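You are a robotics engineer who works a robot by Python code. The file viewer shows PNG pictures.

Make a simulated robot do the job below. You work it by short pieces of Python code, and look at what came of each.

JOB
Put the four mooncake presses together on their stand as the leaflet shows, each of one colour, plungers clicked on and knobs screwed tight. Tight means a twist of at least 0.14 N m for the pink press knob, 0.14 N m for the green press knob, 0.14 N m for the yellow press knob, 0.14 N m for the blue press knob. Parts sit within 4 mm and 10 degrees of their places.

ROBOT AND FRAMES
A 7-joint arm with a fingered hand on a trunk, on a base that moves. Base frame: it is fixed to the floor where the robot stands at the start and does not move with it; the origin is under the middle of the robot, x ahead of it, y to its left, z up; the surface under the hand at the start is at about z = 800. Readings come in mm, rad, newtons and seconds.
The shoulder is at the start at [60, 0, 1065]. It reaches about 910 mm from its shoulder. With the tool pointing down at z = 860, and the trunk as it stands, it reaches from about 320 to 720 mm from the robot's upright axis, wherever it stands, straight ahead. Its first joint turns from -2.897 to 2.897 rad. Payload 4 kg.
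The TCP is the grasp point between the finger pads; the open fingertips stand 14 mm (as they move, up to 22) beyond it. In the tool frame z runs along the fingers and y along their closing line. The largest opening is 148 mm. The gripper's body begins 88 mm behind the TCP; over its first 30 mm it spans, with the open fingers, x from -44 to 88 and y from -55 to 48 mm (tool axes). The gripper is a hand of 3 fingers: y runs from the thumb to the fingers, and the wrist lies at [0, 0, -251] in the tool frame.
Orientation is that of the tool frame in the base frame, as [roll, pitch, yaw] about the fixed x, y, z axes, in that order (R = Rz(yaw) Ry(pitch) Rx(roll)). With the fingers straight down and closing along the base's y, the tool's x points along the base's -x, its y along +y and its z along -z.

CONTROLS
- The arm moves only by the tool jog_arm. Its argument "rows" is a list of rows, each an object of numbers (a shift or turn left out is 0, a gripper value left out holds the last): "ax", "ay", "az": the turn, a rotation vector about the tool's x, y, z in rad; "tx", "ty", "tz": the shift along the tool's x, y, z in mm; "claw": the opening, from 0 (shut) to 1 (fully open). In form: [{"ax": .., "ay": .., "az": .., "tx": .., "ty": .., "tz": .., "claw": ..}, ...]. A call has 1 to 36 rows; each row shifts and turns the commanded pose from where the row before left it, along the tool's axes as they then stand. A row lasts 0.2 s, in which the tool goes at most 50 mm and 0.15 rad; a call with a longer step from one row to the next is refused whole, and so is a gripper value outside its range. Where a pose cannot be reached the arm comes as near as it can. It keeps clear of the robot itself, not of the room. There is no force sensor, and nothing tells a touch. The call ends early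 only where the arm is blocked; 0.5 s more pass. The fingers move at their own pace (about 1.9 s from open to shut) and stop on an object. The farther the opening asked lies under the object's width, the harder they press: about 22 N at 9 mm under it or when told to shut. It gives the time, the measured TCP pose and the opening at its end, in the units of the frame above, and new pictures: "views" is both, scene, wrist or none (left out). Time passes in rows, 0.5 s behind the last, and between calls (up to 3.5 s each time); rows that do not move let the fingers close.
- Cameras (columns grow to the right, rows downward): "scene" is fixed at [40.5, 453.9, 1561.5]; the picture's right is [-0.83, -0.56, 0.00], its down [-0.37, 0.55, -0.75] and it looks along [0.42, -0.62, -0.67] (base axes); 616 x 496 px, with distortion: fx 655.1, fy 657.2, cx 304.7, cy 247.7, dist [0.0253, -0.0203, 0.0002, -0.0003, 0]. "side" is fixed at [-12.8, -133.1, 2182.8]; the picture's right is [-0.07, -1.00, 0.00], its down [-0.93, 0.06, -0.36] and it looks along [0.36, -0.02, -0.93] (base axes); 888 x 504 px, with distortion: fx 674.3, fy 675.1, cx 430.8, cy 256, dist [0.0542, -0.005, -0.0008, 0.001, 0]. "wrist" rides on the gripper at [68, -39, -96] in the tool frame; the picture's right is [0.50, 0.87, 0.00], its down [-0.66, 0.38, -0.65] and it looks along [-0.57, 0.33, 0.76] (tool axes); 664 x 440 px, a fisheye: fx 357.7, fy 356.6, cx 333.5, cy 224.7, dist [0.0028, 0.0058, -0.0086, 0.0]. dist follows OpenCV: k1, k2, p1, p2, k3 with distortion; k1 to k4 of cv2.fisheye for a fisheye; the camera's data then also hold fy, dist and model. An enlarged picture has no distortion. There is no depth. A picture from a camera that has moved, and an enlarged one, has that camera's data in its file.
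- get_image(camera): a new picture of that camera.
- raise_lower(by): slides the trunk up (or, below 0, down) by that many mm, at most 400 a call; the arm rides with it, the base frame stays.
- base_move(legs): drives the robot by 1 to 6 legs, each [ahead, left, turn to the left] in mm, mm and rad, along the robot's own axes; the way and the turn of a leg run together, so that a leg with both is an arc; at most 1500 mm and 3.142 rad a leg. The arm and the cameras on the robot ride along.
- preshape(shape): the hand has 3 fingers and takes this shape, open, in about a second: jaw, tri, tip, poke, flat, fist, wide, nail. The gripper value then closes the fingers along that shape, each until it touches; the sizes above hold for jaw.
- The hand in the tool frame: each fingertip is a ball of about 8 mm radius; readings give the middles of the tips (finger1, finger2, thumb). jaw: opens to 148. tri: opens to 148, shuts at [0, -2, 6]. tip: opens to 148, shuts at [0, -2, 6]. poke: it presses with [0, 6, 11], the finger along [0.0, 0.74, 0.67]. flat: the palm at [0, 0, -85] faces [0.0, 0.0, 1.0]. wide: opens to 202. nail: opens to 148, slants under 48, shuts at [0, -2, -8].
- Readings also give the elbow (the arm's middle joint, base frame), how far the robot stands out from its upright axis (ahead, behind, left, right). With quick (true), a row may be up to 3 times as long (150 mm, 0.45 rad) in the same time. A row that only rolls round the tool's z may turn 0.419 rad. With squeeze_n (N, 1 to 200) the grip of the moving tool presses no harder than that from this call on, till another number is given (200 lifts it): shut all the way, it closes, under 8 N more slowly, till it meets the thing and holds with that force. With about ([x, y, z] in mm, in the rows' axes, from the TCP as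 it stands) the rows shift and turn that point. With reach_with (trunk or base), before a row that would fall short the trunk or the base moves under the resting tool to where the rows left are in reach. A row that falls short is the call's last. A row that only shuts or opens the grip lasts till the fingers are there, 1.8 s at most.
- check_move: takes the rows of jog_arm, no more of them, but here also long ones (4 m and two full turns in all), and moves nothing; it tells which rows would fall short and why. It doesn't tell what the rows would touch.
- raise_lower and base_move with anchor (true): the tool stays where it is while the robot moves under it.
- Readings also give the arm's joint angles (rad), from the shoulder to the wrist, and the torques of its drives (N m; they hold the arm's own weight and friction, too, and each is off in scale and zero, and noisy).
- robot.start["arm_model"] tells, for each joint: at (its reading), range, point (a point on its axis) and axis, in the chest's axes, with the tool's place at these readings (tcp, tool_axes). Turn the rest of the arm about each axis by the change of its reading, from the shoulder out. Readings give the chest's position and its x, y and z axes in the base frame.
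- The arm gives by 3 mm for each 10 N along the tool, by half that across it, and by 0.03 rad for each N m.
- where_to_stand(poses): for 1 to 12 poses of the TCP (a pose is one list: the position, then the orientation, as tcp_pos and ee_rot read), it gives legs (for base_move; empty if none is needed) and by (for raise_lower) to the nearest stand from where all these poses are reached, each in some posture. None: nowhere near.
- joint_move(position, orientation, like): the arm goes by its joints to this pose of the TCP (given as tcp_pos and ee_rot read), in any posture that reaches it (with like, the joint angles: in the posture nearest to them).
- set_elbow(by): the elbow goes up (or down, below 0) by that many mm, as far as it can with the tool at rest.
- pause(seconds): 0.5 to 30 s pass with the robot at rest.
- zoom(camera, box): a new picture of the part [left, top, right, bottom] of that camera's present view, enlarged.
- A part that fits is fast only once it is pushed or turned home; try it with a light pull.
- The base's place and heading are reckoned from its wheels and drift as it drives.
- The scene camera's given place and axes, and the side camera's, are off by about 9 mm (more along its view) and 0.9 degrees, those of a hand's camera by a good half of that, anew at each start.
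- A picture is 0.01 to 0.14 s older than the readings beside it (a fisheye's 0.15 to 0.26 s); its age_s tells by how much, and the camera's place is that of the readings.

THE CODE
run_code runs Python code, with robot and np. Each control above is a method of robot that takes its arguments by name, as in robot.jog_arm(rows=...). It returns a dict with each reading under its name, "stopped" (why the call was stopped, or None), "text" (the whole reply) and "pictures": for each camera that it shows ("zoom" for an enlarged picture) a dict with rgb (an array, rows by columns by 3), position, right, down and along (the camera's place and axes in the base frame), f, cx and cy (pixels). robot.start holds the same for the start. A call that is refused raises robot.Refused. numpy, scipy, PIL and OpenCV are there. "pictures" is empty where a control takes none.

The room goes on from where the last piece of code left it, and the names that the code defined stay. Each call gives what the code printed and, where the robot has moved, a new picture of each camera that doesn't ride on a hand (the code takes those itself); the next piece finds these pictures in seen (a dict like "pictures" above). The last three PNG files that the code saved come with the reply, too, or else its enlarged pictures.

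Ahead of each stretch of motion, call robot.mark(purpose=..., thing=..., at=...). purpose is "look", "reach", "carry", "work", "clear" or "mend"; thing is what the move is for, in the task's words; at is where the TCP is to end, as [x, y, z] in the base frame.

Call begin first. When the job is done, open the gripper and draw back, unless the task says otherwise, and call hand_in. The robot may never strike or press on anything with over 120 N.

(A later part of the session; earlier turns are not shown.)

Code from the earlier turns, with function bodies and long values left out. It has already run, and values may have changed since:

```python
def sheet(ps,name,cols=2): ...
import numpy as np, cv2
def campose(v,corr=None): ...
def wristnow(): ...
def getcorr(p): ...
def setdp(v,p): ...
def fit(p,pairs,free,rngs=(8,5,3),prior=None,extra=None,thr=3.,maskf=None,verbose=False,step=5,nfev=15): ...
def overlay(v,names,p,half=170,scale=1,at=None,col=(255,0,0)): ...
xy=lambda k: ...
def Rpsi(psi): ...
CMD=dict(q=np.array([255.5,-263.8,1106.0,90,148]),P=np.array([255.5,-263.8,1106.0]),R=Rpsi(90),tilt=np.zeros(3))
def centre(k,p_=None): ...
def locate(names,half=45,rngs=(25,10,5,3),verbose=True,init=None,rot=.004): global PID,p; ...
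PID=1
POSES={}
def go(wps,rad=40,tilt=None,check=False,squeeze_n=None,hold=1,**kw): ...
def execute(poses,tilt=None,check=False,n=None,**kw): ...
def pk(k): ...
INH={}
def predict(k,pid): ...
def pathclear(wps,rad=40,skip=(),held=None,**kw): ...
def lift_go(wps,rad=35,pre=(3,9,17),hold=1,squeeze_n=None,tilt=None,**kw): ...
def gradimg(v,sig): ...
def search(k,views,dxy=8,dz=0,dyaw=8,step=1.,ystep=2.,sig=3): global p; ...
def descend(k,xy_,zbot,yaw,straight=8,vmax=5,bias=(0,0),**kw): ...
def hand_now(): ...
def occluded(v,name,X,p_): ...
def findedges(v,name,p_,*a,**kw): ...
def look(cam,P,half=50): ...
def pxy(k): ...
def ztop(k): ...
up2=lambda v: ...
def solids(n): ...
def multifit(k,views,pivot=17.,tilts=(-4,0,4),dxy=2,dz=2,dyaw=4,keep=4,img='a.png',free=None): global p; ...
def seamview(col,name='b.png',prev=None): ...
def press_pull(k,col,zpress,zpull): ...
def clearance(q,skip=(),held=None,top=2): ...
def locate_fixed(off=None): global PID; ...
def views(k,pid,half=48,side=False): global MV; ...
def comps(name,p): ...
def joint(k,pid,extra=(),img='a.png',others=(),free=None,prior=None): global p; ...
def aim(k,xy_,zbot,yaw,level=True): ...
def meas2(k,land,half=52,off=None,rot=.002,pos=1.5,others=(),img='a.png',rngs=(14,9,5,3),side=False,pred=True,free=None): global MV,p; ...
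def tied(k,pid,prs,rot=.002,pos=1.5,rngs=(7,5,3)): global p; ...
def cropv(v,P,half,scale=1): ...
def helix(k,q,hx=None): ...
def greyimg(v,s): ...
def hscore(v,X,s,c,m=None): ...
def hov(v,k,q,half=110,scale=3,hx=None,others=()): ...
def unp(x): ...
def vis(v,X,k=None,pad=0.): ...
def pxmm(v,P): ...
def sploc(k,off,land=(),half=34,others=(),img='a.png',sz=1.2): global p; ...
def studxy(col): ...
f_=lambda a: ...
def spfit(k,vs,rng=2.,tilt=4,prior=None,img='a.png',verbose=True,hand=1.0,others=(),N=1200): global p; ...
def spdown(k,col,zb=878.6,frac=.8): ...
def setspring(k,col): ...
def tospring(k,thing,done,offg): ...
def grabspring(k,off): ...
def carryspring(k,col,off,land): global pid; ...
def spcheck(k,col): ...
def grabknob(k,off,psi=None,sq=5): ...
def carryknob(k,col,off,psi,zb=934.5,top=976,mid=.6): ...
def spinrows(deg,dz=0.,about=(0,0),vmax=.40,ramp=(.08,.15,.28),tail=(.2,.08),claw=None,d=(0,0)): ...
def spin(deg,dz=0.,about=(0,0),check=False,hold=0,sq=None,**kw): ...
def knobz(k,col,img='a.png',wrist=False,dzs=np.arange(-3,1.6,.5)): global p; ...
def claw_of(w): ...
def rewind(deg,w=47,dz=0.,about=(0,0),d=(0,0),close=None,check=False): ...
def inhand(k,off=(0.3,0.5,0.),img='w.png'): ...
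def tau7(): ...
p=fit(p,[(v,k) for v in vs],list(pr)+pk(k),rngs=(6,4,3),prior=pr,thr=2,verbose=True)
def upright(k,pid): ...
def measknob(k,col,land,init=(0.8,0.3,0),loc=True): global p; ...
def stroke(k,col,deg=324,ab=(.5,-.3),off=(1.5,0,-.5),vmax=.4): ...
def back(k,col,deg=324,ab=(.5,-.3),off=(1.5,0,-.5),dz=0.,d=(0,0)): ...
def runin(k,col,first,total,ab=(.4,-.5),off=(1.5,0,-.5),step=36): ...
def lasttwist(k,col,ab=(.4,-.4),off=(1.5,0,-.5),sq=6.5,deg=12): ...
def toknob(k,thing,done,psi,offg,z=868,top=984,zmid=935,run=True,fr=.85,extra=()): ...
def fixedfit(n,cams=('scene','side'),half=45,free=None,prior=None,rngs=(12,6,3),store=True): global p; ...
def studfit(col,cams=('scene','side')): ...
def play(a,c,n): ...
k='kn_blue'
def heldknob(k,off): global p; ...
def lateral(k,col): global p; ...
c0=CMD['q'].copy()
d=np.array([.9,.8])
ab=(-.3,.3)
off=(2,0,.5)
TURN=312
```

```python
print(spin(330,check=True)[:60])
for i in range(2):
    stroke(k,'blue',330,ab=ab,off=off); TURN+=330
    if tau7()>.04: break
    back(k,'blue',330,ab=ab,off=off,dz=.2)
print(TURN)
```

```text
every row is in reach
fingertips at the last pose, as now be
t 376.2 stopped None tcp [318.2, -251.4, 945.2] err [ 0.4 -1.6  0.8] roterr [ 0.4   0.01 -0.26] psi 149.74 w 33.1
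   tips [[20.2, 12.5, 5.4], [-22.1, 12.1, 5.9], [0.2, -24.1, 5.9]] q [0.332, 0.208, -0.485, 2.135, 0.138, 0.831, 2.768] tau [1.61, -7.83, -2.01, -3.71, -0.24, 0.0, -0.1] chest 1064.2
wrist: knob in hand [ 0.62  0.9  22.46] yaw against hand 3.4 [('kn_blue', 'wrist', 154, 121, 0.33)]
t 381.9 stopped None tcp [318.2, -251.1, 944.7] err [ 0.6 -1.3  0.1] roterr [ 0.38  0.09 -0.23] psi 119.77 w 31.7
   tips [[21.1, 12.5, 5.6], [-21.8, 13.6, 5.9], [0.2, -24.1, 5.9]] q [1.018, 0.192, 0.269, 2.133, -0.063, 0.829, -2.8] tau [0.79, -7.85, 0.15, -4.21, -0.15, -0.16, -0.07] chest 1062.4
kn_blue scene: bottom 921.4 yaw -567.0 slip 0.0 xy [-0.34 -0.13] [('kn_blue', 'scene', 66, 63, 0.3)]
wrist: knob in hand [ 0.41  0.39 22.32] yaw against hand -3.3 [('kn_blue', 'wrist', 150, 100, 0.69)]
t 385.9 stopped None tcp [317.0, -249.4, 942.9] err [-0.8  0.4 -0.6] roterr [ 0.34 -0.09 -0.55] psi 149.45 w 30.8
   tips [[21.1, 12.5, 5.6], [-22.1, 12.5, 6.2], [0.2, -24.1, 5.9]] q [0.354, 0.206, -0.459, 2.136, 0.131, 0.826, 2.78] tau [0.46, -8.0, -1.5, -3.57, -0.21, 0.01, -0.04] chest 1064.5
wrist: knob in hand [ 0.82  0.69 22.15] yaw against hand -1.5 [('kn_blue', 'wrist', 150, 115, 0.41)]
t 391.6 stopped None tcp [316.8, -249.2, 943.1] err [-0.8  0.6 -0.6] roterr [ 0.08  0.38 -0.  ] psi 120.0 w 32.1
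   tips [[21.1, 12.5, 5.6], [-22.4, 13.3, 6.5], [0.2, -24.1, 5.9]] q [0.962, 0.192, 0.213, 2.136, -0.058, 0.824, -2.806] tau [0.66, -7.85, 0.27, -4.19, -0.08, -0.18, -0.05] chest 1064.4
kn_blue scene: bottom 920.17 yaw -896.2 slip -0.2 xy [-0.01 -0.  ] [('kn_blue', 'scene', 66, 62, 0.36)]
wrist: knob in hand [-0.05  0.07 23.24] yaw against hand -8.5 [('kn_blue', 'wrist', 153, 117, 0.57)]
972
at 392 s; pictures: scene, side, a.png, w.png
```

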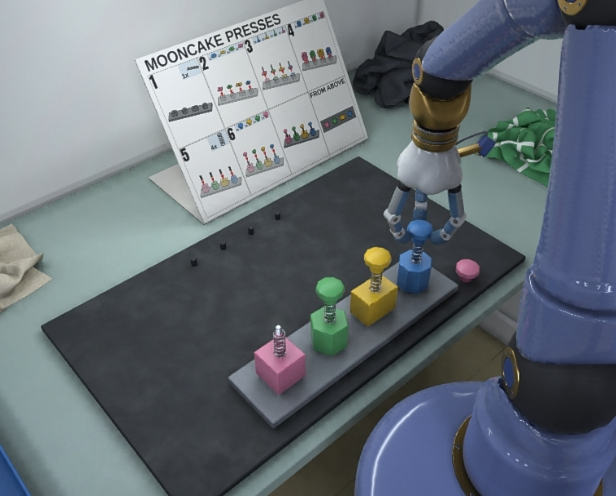

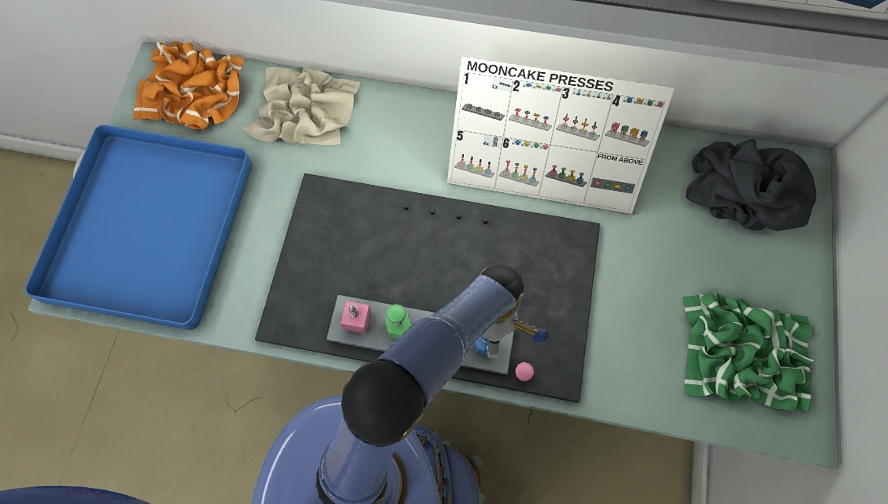

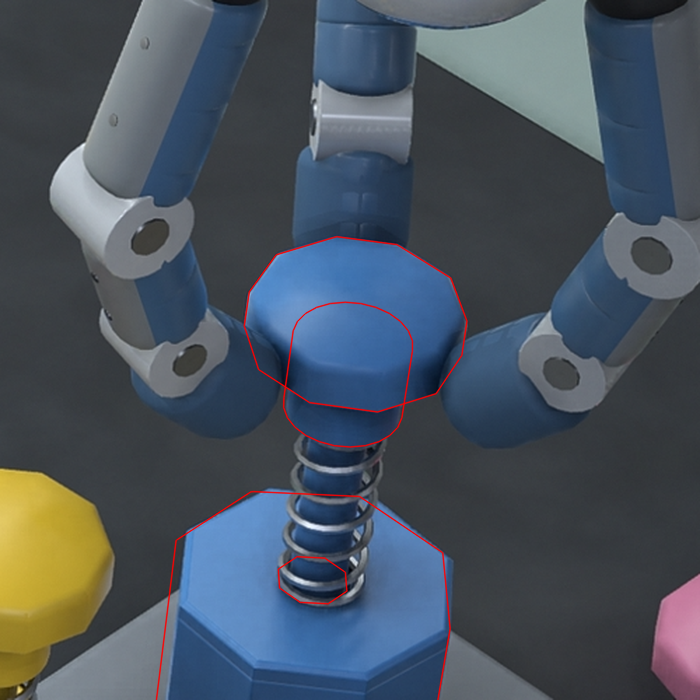

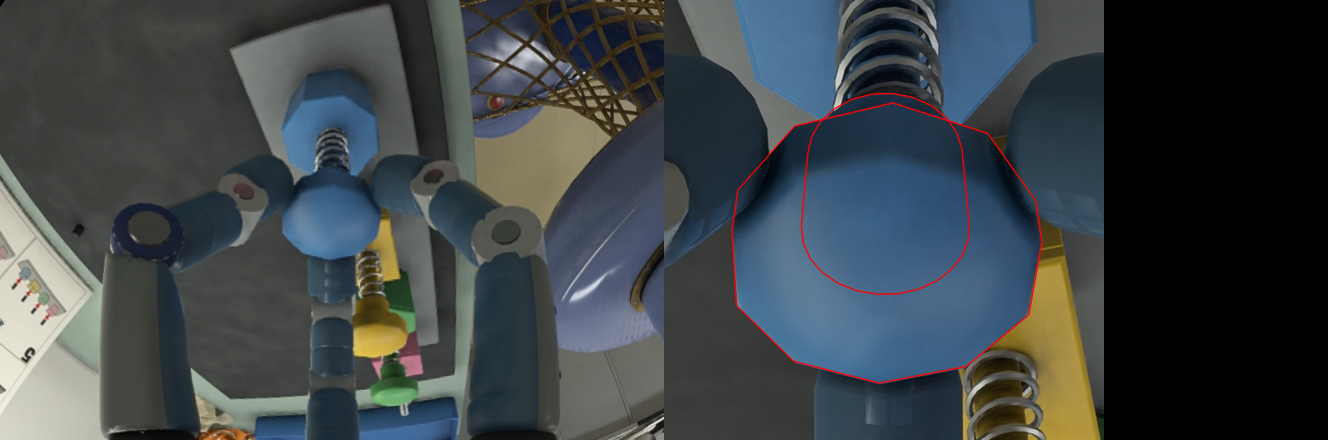

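```python
TURN+=runin(k,'blue',170,330,ab=ab,off=off,step=40)
knobz(k,'blue'); print(TURN)
v=fixedfit('body_blue',cams=('scene',),half=55,prior={'body_blue.dz':(18.6,.1)},rngs=(25,12,6,3))
```

```text
t 394.5 stopped None tcp [318.5, -249.1, 942.3] err [ 0.8 -0.1 -0.8] roterr [ 0.11  0.01 -0.24] psi -50.24 w 34.1
   tips [[21.1, 12.5, 5.6], [-21.7, 12.6, 6.2], [0.2, -24.1, 5.9]] q [0.674, 0.187, -0.101, 2.138, 0.026, 0.82, 0.084] tau [1.56, -7.82, -1.23, -3.81, -0.2, 0.07, 0.13] chest 1064.2
wrist: knob in hand [ 0.87  0.59 23.  ] yaw against hand 11.6 [('kn_blue', 'wrist', 135, 119, 0.26)]
turned 170 tau7 0.13
kn_blue scene: bottom 919.94 yaw -1082.6 slip -17.4 xy [-0.57 -0.22] [('kn_blue', 'scene', 37, 33, 0.33)]
1142
body_blue [318.55, -248.07, 18.62, 0.0, 0.0, -22.24] bottom 832.37 [('scene', 149, 112, 0.4)]
at 395 s; pictures: scene, side, w.png, a.png
```

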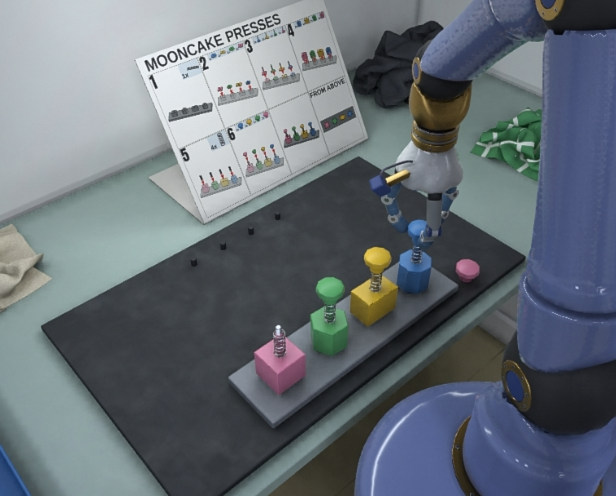

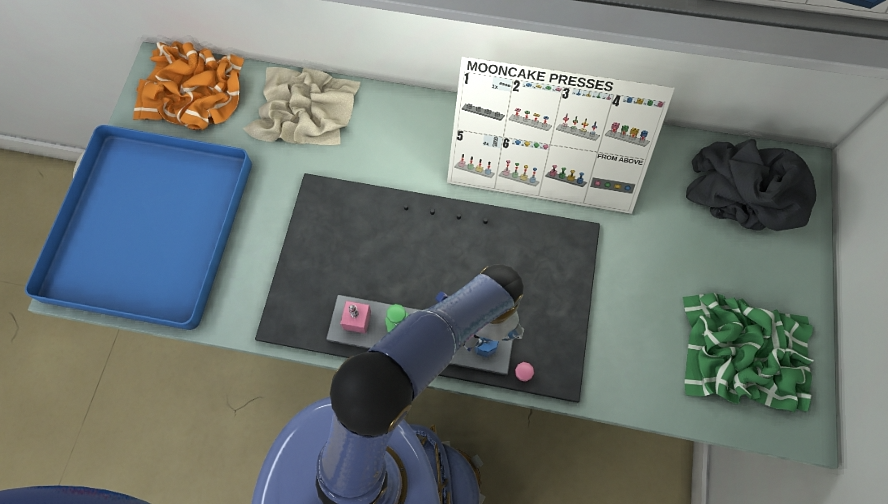

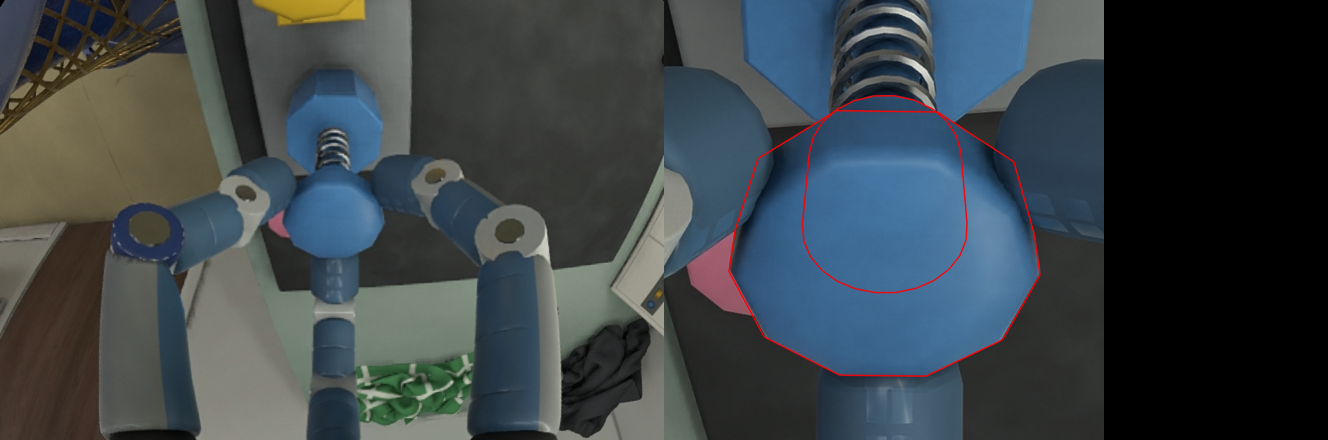

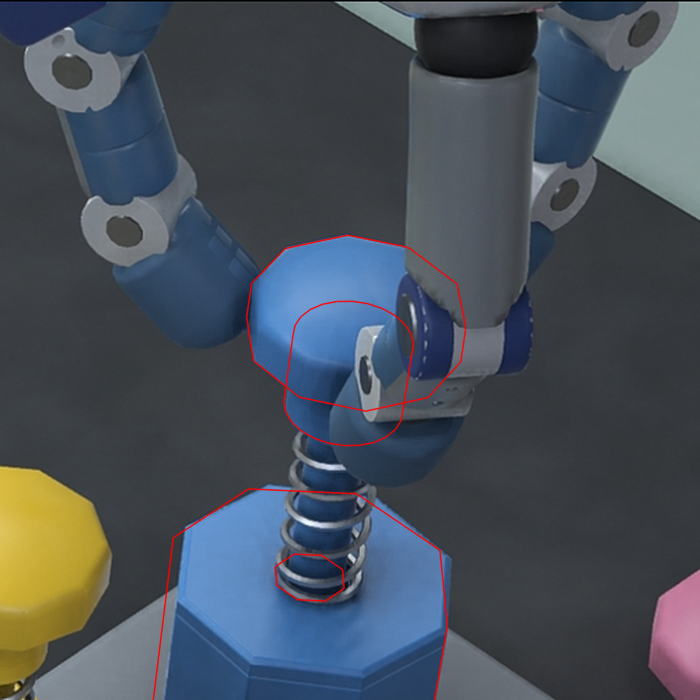

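```python
y0=p[k+'.yaw']
r=spin(-13,0,about=ab,vmax=.08,ramp=(.04,),tail=(.03,))
p[k+'.yaw']+=11; inhand(k,off=off); knobz(k,'blue'); print('knob turned back by',round(p[k+'.yaw']-y0,1))
best=None
for dy in (0,6,12):
    q=dict(p); q['body_blue.yaw']+=dy; v=look('scene',centre('body_blue'),55)
    q=fit(q,[(v,'body_blue')],xy('body_blue'),rngs=(12,6,3),thr=2); print(round(q['body_blue.yaw'],2),q['_info'])
    if best is None or q['_info'][0][3]>best['_info'][0][3]: best=q
for s in xy('body_blue'): p[s]=best[s]
sheet([overlay(v,['body_blue'],p,250,1.4)],'b.png',1)
```

```text
t 395.8 stopped None tcp [318.3, -248.9, 942.0] err [ 0.6  0.1 -1.1] roterr [-0.09 -0.12 -0.4 ] psi -37.4 w 34.8
   tips [[19.5, 12.4, 4.5], [-22.9, 10.8, 5.3], [0.2, -24.1, 5.9]] q [0.696, 0.183, -0.077, 2.142, 0.019, 0.813, -0.133] tau [0.97, -6.89, -0.69, -3.59, -0.12, -0.12, -0.12] chest 1064.2
wrist: knob in hand [-1.07  0.5  23.04] yaw against hand 1.5 [('kn_blue', 'wrist', 140, 118, 0.34)]
kn_blue scene: bottom 920.63 yaw -1083.1 slip -11.5 xy [-0.06 -0.02] [('kn_blue', 'scene', 31, 17, 0.54)]
knob turned back by -0.5
-19.66 [('body_blue', 'scene', 122, 69, 0.7)]
-19.9 [('body_blue', 'scene', 118, 70, 0.7)]
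-19.92 [('body_blue', 'scene', 119, 68, 0.7)]
at 396 s; pictures: scene, side, w.png, a.png, b.png
```

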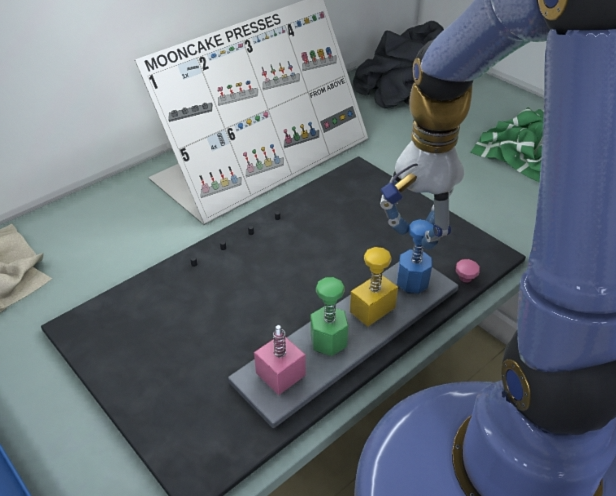

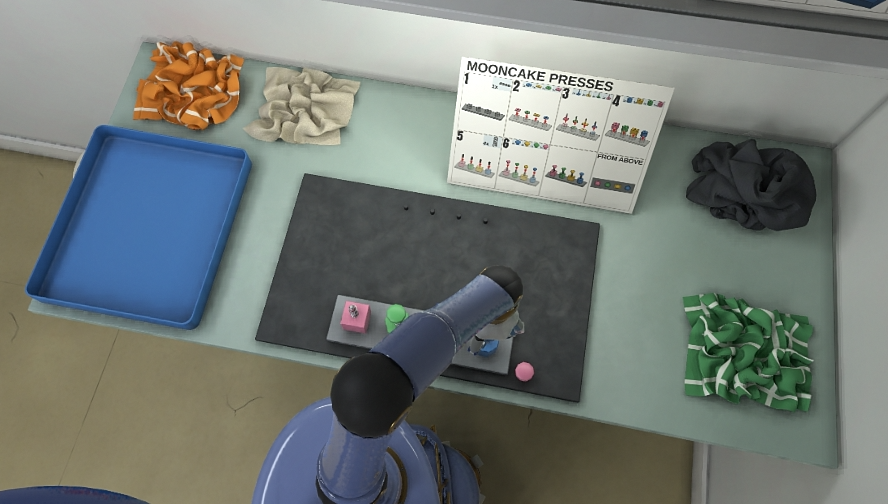

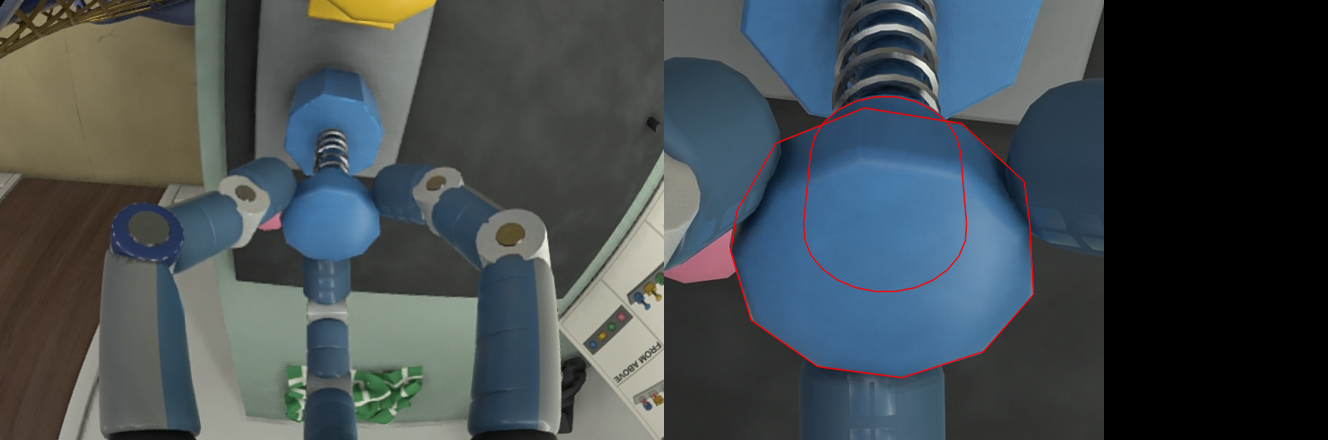

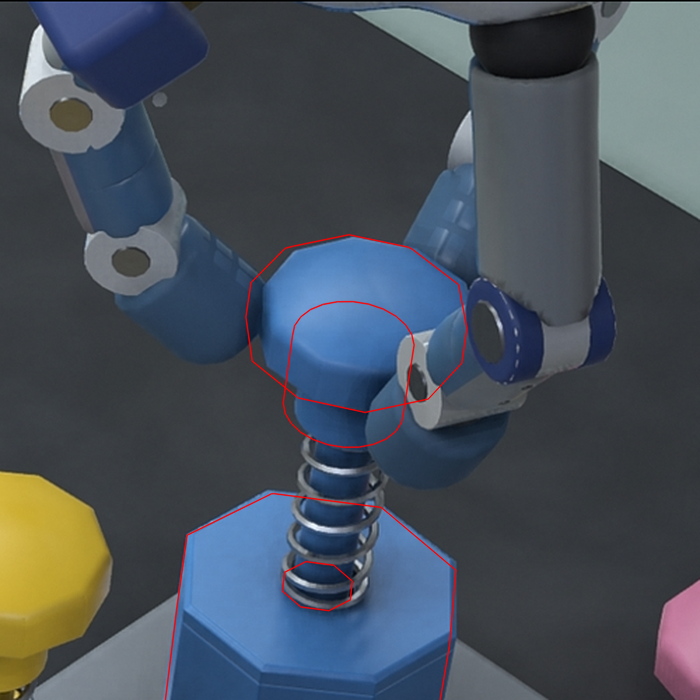

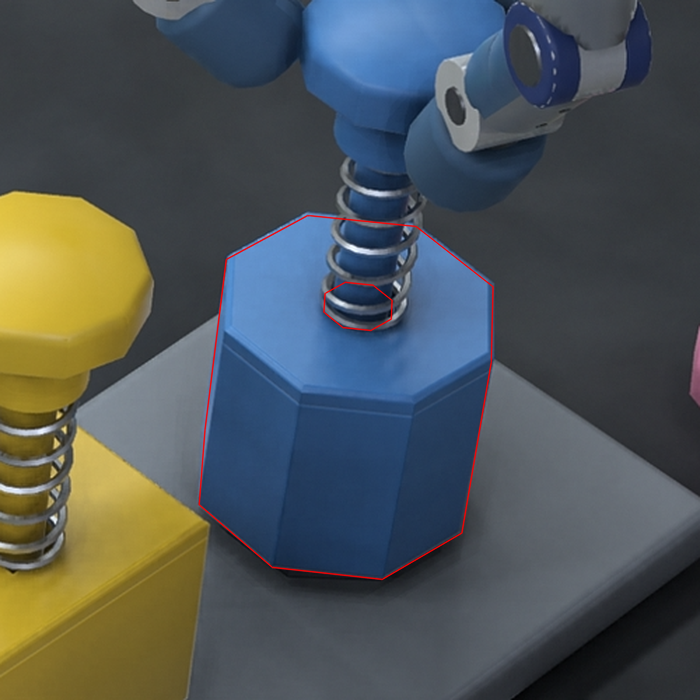

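```python
r=spin(-9,0,about=(-.8,.3),vmax=.08,ramp=(.04,),tail=(.03,),d=(.9,.35))
t_,rel=inhand(k,off=off); print('knob back by',round((rel+CMD['q'][3])-(11.6-50),1))
def bodyyaw(col,dys=(0,6,12),cams=('scene',)):
    global p
    n='body_'+col; best=None; vs=[look(c_,centre(n),55) for c_ in cams]
    for dy in dys:
        q=dict(p); q[n+'.yaw']+=dy
        q=fit(q,[(v,n) for v in vs],pk(n),rngs=(12,6,3),thr=2,prior={n+'.dz':(18.6,.2),n+'.rx':(0,.5),n+'.ry':(0,.5)})
        if best is None or sum(i[3] for i in q['_info'])>sum(i[3] for i in best['_info']): best=q
    print(n,[round(float(best[s]),2) for s in pk(n)],best['_info'])
    for s in xy(n): p[s]=best[s]
    sheet([overlay(v,[n],best,250,1.4) for v in vs],'b.png',len(vs))
bodyyaw('blue')
```

```text
t 397.1 stopped None tcp [318.6, -248.7, 942.2] err [ 0.2 -0.1 -0.9] roterr [ 0.17 -0.05 -0.41] psi -28.41 w 33.8
   tips [[20.7, 12.3, 6.4], [-22.0, 11.6, 5.9], [-0.3, -25.3, 5.2]] q [0.712, 0.185, -0.058, 2.138, 0.016, 0.82, -0.286] tau [1.01, -7.8, -0.04, -3.81, -0.06, -0.11, -0.13] chest 1064.2
wrist: knob in hand [ 0.55  0.25 22.36] yaw against hand 6.7 [('kn_blue', 'wrist', 139, 120, 0.37)]
knob back by 17.1
body_blue [318.46, -247.86, 18.78, 0.27, 0.22, -10.9] [('body_blue', 'scene', 125, 96, 0.47)]
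at 397 s; pictures: scene, side, w.png, b.png
```

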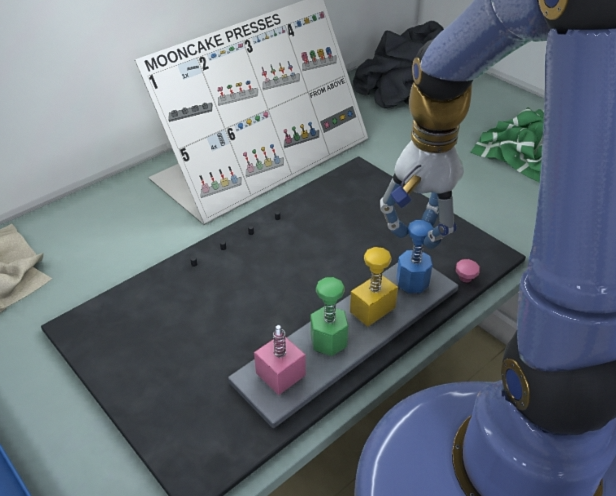

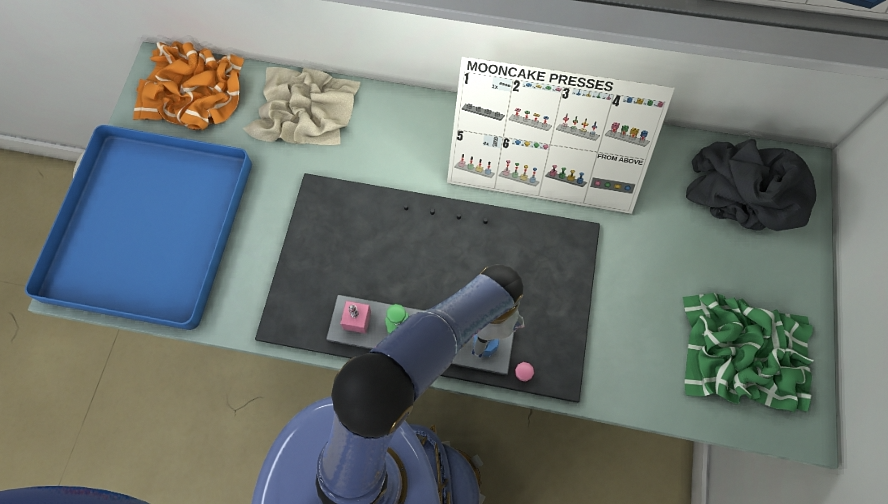

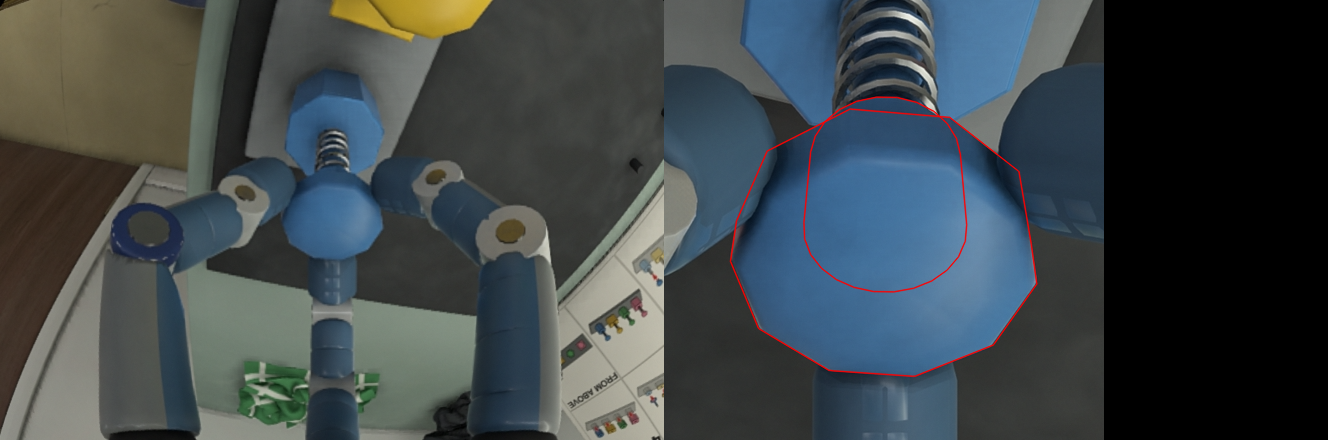

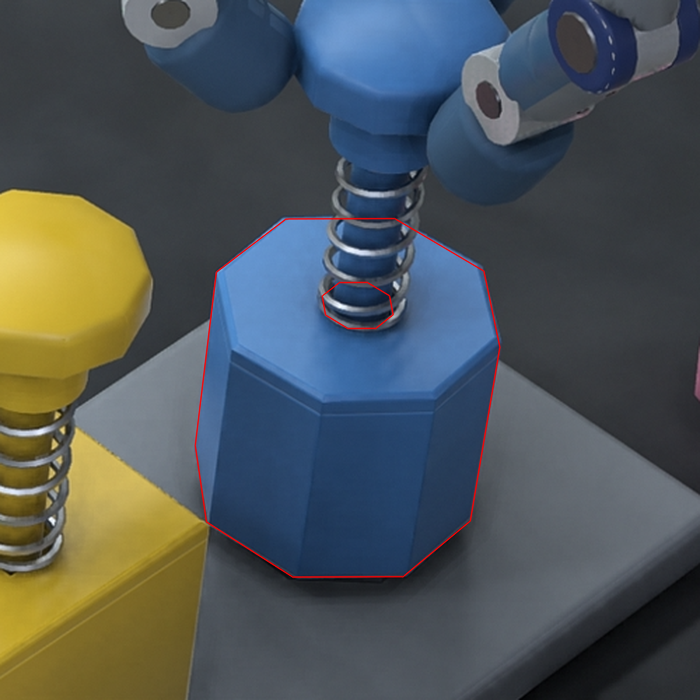

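```python
p['kn_blue.x'],p['kn_blue.y']=studxy('blue'); p['kn_blue.dz']=919.4-p['zmat']; p['kn_blue.yaw']=6.7-28.4
k='kn_pink'; OFF=np.array([1.5,-0.3,-1.])
g=pxy(k); c0=CMD['q']
for psi in (44.4,56.4): print(psi,[clearance([g[0],g[1],z,psi,50],top=2,skip=(k,)) for z in (837,870,900,930)])
r=toknob(k,'pink press knob','blue press knob',50.4+6,[1.2,-0.5,-1],top=982,zmid=975,fr=.65)
if r:
    pid=locate([k],half=34,rot=.0015,init=[1.0,0.5,-0.5])
    sheet([wristnow(),overlay(POSES[pid]['prs'][0][0],[k],p,220)],'w.png',2)
```

```text
44.4 [[(-0.4, 'stand'), (35.0, 'kn_blue')], [(30.1, 'stand'), (40.7, 'body_blue')], [(46.9, 'kn_blue'), (47.9, 'body_blue')], [(48.4, 'kn_blue'), (62.1, 'sp4')]]
56.4 [[(4.6, 'stand'), (35.0, 'kn_blue')], [(31.6, 'stand'), (43.3, 'body_blue')], [(47.6, 'kn_blue'), (48.1, 'body_blue')], [(49.1, 'kn_blue'), (62.4, 'sp4')]]
[(6.8, 'kn_blue', [320.0, -249.0, 957.0]), (18.9, 'kn_pink', [259.0, -322.0, 867.0]), (25.7, 'plg_blue', [320.0, -249.0, 957.0]), (28.7, 'stand', [259.0, -322.0, 867.0])] 13
t 399.5 stopped None tcp [319.7, -247.6, 957.1] err [ 1.3  1.  -0.9] roterr [ 0.12  0.1  -0.29] psi -28.29 w 46.1
   tips [[27.2, 15.8, 6.1], [-26.3, 16.3, 5.8], [0.0, -31.7, 6.3]] q [0.709, 0.161, -0.059, 2.119, 0.014, 0.864, -0.281] tau [0.6, -8.13, -0.35, -4.5, 0.02, -0.03, -0.07] chest 1064.2
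t 402.4 stopped None tcp [256.6, -321.6, 866.1] err [-0.4  0.5 -1.9] roterr [ 0.25  0.11 -0.18] psi 56.22 w 48.3
   tips [[28.1, 16.9, 6.0], [-27.9, 17.0, 5.7], [-0.3, -33.1, 6.1]] q [1.028, 0.391, 0.007, 2.143, -0.002, 0.613, -2.002] tau [0.63, -10.34, -0.13, -3.2, -0.03, -0.17, -0.01] chest 1064.2
[('kn_pink', 'wrist', 202, 187, 0.31)]
pid 150 true [ 257.39 -321.52  866.82] true-read [0.79 0.08 0.72] true-cmd [ 0.35  0.58 -1.18] rot true-cmd [ 0.22  0.16 -0.26]
at 402 s; pictures: scene, side, w.png
```

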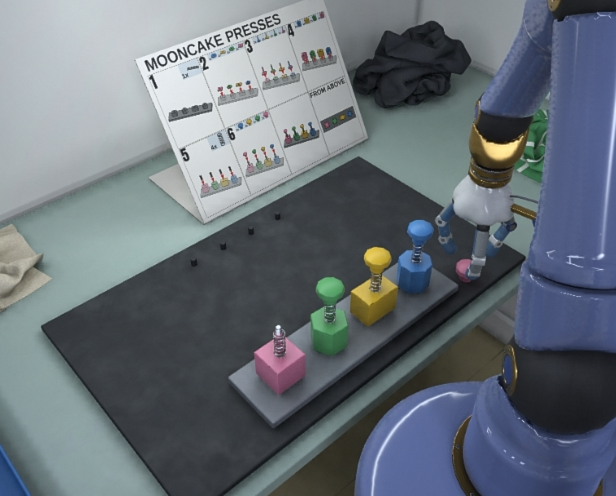

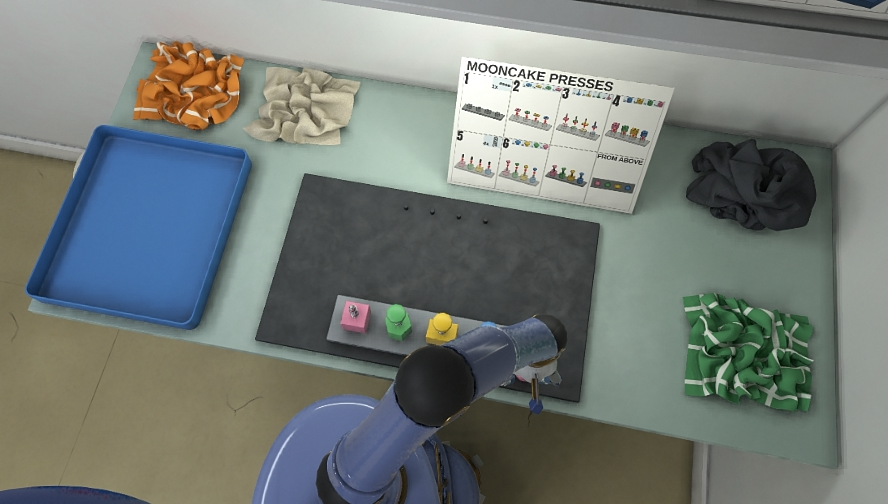

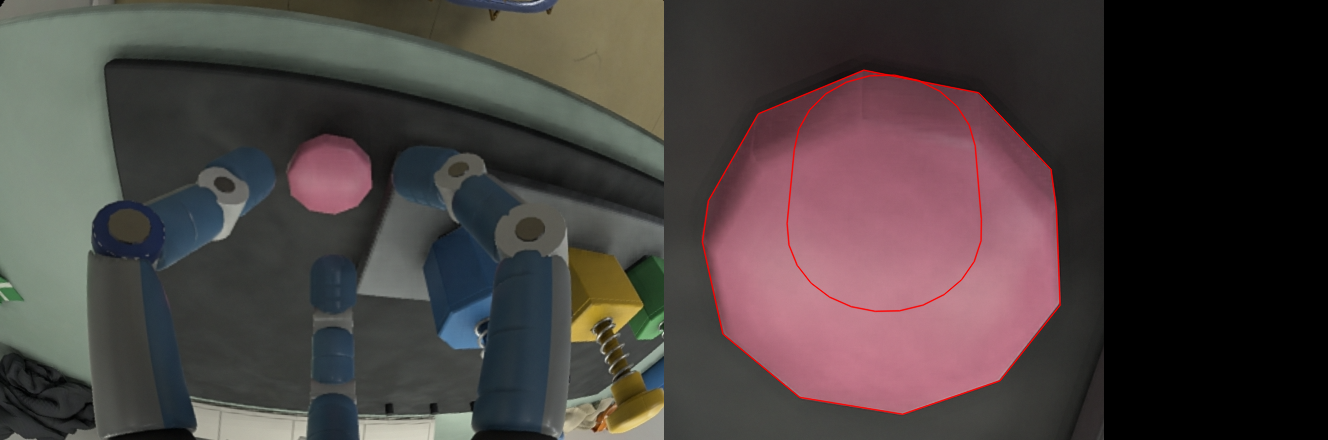

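```python
for psi in (56.4,68.4,80.4): print(psi,[clearance([g[0],g[1],837,psi,w],top=2) for w in (46,50)])
def kn2(col,n=3,cams=('scene','side')):
    k_='kn_'+col; p[k_+'.rx']=p[k_+'.ry']=0.; out=[]
    for i in range(n):
        vs=fixedfit(k_,cams=cams,half=32,rngs=(14,7,3)); out.append([p[k_+s] for s in ('.x','.y','.dz','.yaw')])
    m=np.mean(out,0); print('==',k_,m[:2].round(2),'bottom',round(p['zmat']+m[2],2),'yaw',round(m[3]%36,1)); return vs
v1=kn2('green',2); v2=kn2('yellow',2)
v3=fixedfit('kn_blue',cams=('scene',),half=32,prior={'kn_blue.x':(318.7,.2),'kn_blue.y':(-248.1,.2)})
sheet([overlay(v,['kn_green'],p,170,1.3) for v in v1]+[overlay(v,['kn_yellow'],p,170,1.3) for v in v2],'a.png',4)
```

```text
56.4 [[(3.5, 'stand'), (4.5, 'kn_pink')], [(4.6, 'stand'), (6.5, 'kn_pink')]]
68.4 [[(3.4, 'stand'), (4.5, 'kn_pink')], [(2.8, 'stand'), (6.5, 'kn_pink')]]
80.4 [[(-1.4, 'stand'), (4.5, 'kn_pink')], [(-2.1, 'stand'), (6.5, 'kn_pink')]]
kn_green [363.86, -73.43, 105.61, 0.0, 0.0, -1242.43] bottom 919.36 [('scene', 91, 88, 0.23), ('side', 54, 50, 0.18)]
kn_green [363.86, -73.43, 105.61, 0.0, 0.0, -1242.41] bottom 919.36 [('scene', 91, 88, 0.23), ('side', 54, 50, 0.17)]
== kn_green [363.86 -73.43] bottom 919.36 yaw 17.6
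kn_yellow [341.06, -161.48, 105.49, 0.0, 0.0, -1216.59] bottom 919.24 [('scene', 84, 81, 0.33), ('side', 57, 57, 0.25)]
kn_yellow [341.06, -161.49, 105.49, 0.0, 0.0, -1216.59] bottom 919.25 [('scene', 84, 81, 0.32), ('side', 57, 57, 0.25)]
== kn_yellow [ 341.06 -161.48] bottom 919.24 yaw 7.4
kn_blue [318.12, -248.21, 105.96, 0.0, 0.0, -21.83] bottom 919.71 [('scene', 79, 74, 0.31)]
at 402 s; pictures: a.png
```

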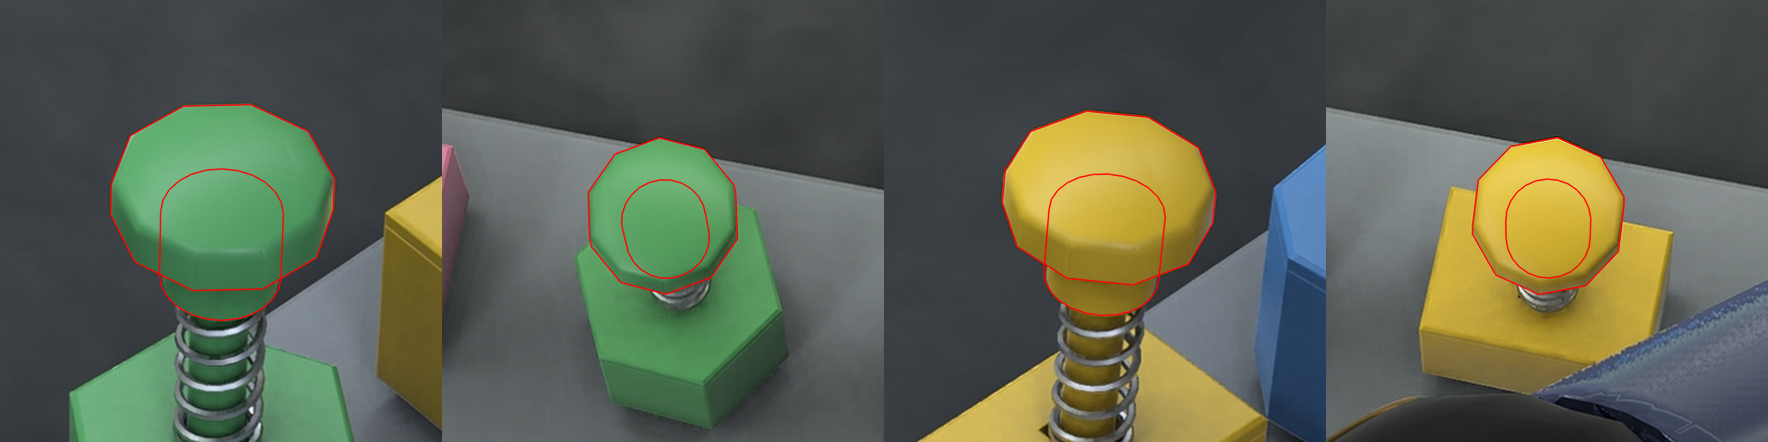

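```python
k='kn_pink'
grabknob(k,[0.5,0.5,-1.3],psi=57)
for s in ('.dz','.rx','.ry'): p[k+s]=0.
pid=heldknob(k,[0.5,0.5,-1.0])
```

```text
t 403.5 stopped None tcp [258.5, -322.8, 836.6] err [ 0.8  0.3 -1.7] roterr [ 0.35  0.05 -0.27] psi 56.73 w 48.3
   tips [[28.1, 16.9, 6.0], [-27.9, 17.0, 5.7], [-0.3, -33.1, 6.1]] q [1.03, 0.466, 0.009, 2.145, -0.005, 0.532, -2.007] tau [0.47, -10.69, -0.13, -2.89, -0.05, -0.18, -0.03] chest 1064.2
t 404.7 stopped None tcp [258.5, -322.6, 836.8] err [ 0.8  0.5 -1.5] roterr [ 0.19  0.01 -0.27] psi 56.73 w 32.4
   tips [[19.9, 12.4, 6.0], [-22.2, 12.8, 5.9], [0.2, -24.1, 5.9]] q [1.03, 0.466, 0.009, 2.147, -0.005, 0.532, -2.007] tau [0.66, -10.29, -0.11, -3.14, 0.0, -0.12, -0.1] chest 1064.2
 cand 5.9 144 [(169, 144, 0.26)] [258.83, -321.49, 0.75, 0.41, -0.06, 20.91]
 cand 5.8 144 [(169, 144, 0.26)] [258.83, -321.49, 0.75, 0.41, -0.06, 20.91]
 cand 5.7 141 [(157, 141, 0.25)] [259.01, -321.53, 0.61, 0.31, -0.26, 20.89]
kn_pink [258.83, -321.49, 0.75, 0.41, -0.06, 20.91] bottom z 814.5
[ 0.5  0.5 -1. ]
in hand [ 0.04  1.18 22.81]
at 405 s; pictures: scene, side, a.png
```

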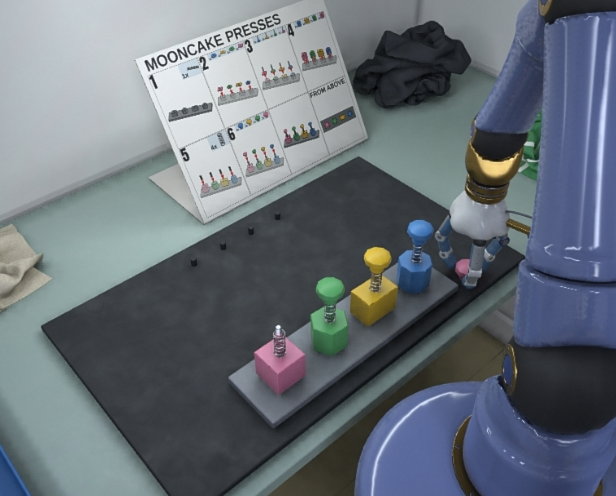

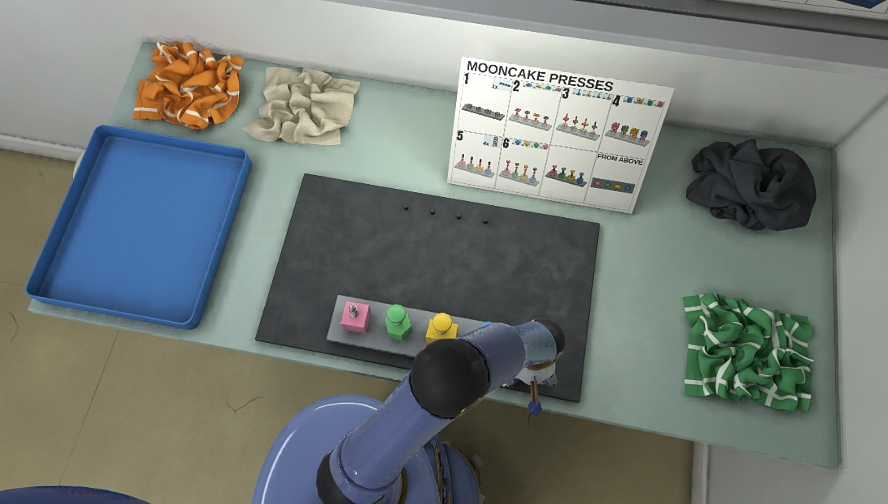

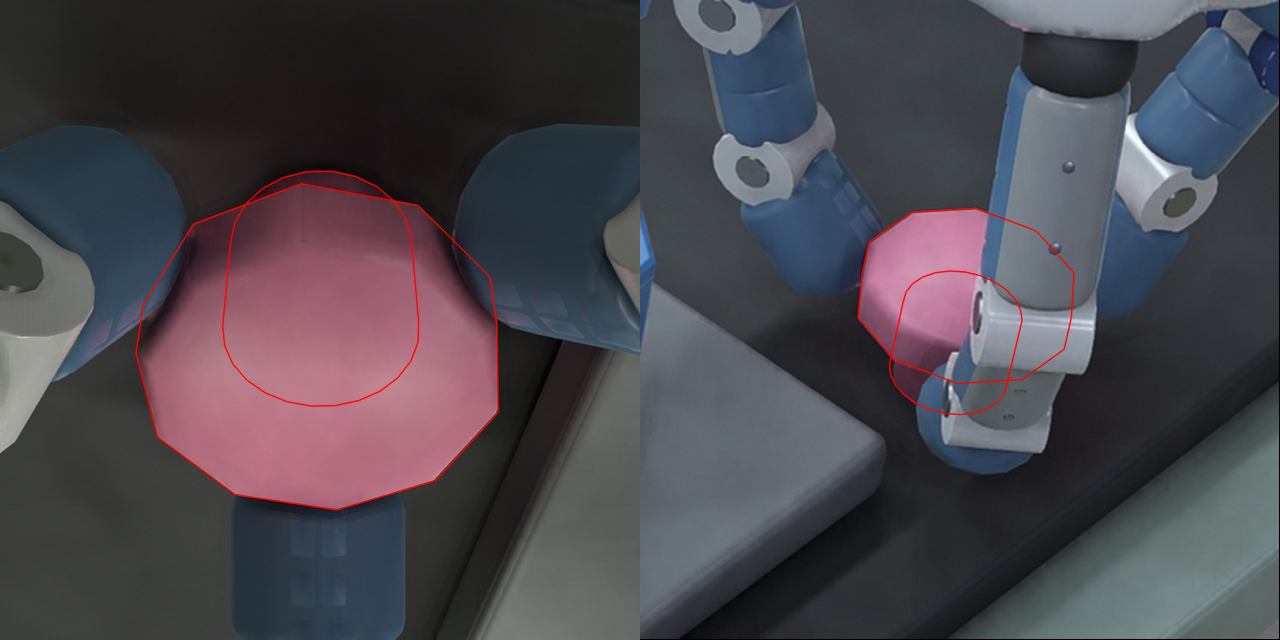

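```python
tgt=studxy('pink'); c0=CMD['q'].copy(); off=np.array([0.8,1.5,0.]); psi=125
t=np.r_[tgt-(Rpsi(psi)@INH[k][1])[:2]-off[:2],934.5+23-off[2]]
wp=[(c0[0],c0[1],992,c0[3]+8),(t[0],t[1],992,psi),(t[0],t[1],t[2])]
print(pathclear(wp,22,skip=(k,),held=np.array([[0,0,4,19.],[0,0,14,11]]))); print(go(wp,rad=22,check=True)[:60])
```

```text
[(0.8, 'plg_pink', [388.0, 11.0, 956.0]), (5.3, 'stand', [259.0, -323.0, 837.0]), (14.9, 'sp1', [388.0, 11.0, 956.0]), (21.0, 'kn_green', [351.0, -85.0, 991.0])]
every row is in reach
fingertips at the last pose, as now be
at 405 s; pictures: scene, side
```

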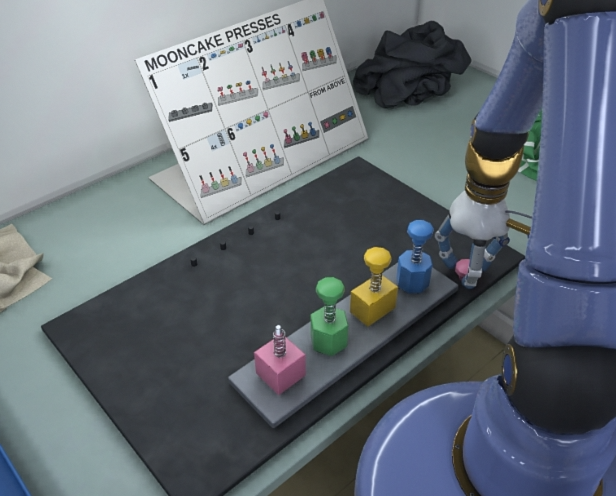

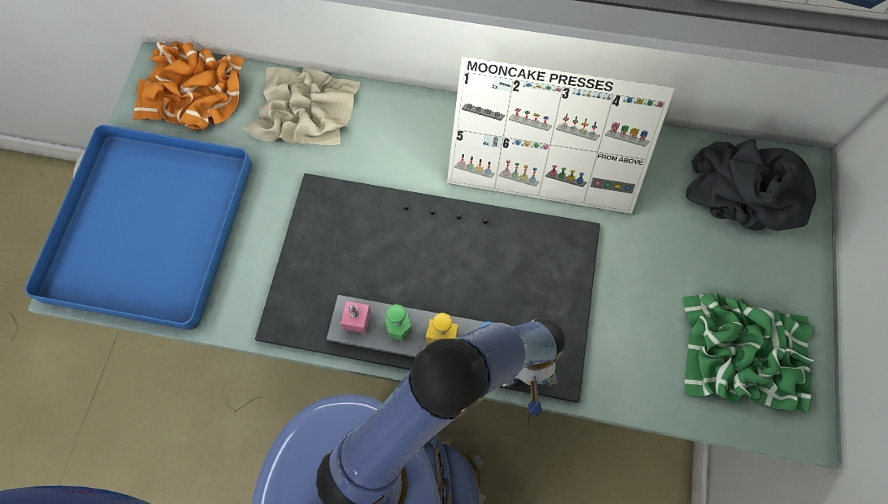

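```python
wp[-1]=(t[0],t[1],t[2]+1.5)
robot.mark(purpose='carry',thing='pink press knob',at=[tgt[0],tgt[1],953])
r=lift_go(wp,rad=22,pre=(3,9,17),v1=4)
pid=locate(['body_pink'],half=45,rot=.002,init=[0.5,0.5,0.5])
d=lateral(k,'pink')
v1=kn2('yellow',1); v2=kn2('blue',2)
sheet([overlay(v,['kn_yellow'],p,170,1.3) for v in v1]+[overlay(v,['kn_blue'],p,170,1.3) for v in v2],'b.png',4)
```

```text
t 408.8 stopped None tcp [387.3, 10.9, 959.3] err [ 0.7 -0.4  0.3] roterr [ 0.23  0.23 -0.47] psi 124.53 w 33.3
   tips [[19.9, 12.4, 6.0], [-22.8, 11.8, 5.9], [0.3, -24.9, 6.4]] q [0.471, 0.086, 0.52, 2.218, -0.051, 0.853, -2.091] tau [0.67, -6.26, 0.32, -4.51, -0.01, -0.16, -0.11] chest 1064.2
[('body_pink', 'wrist', 276, 260, 0.19)]
pid 152 true [386.81  11.42 958.86] true-read [-0.49  0.52 -0.44] true-cmd [ 0.21  0.1  -0.14] rot true-cmd [ 0.66  0.18 -0.5 ]
body seen shifted [-0.32 -0.91] [('body_pink', 'wrist', 264, 221, 0.27)]
wrist side offset 0.65 along [ 0.91 -0.42] [('kn_pink', 'wrist', 144, 126, 0.31)]
scene side offset -0.08 along [-0.79 -0.61] [('kn_pink', 'scene', 77, 71, 0.26)]
knob off stud [ 0.49 -0.5 ]
kn_yellow [341.06, -161.48, 105.49, 0.0, 0.0, -1216.58] bottom 919.25 [('scene', 83, 80, 0.35), ('side', 56, 56, 0.2)]
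== kn_yellow [ 341.06 -161.48] bottom 919.25 yaw 7.4
kn_blue [318.12, -248.23, 105.91, 0.0, 0.0, -21.66] bottom 919.66 [('scene', 82, 77, 0.4), ('side', 58, 52, 0.16)]
kn_blue [318.11, -248.23, 105.91, 0.0, 0.0, -21.69] bottom 919.66 [('scene', 82, 77, 0.4), ('side', 58, 52, 0.17)]
== kn_blue [ 318.11 -248.23] bottom 919.66 yaw 14.3
at 409 s; pictures: scene, side, a.png, b.png
```

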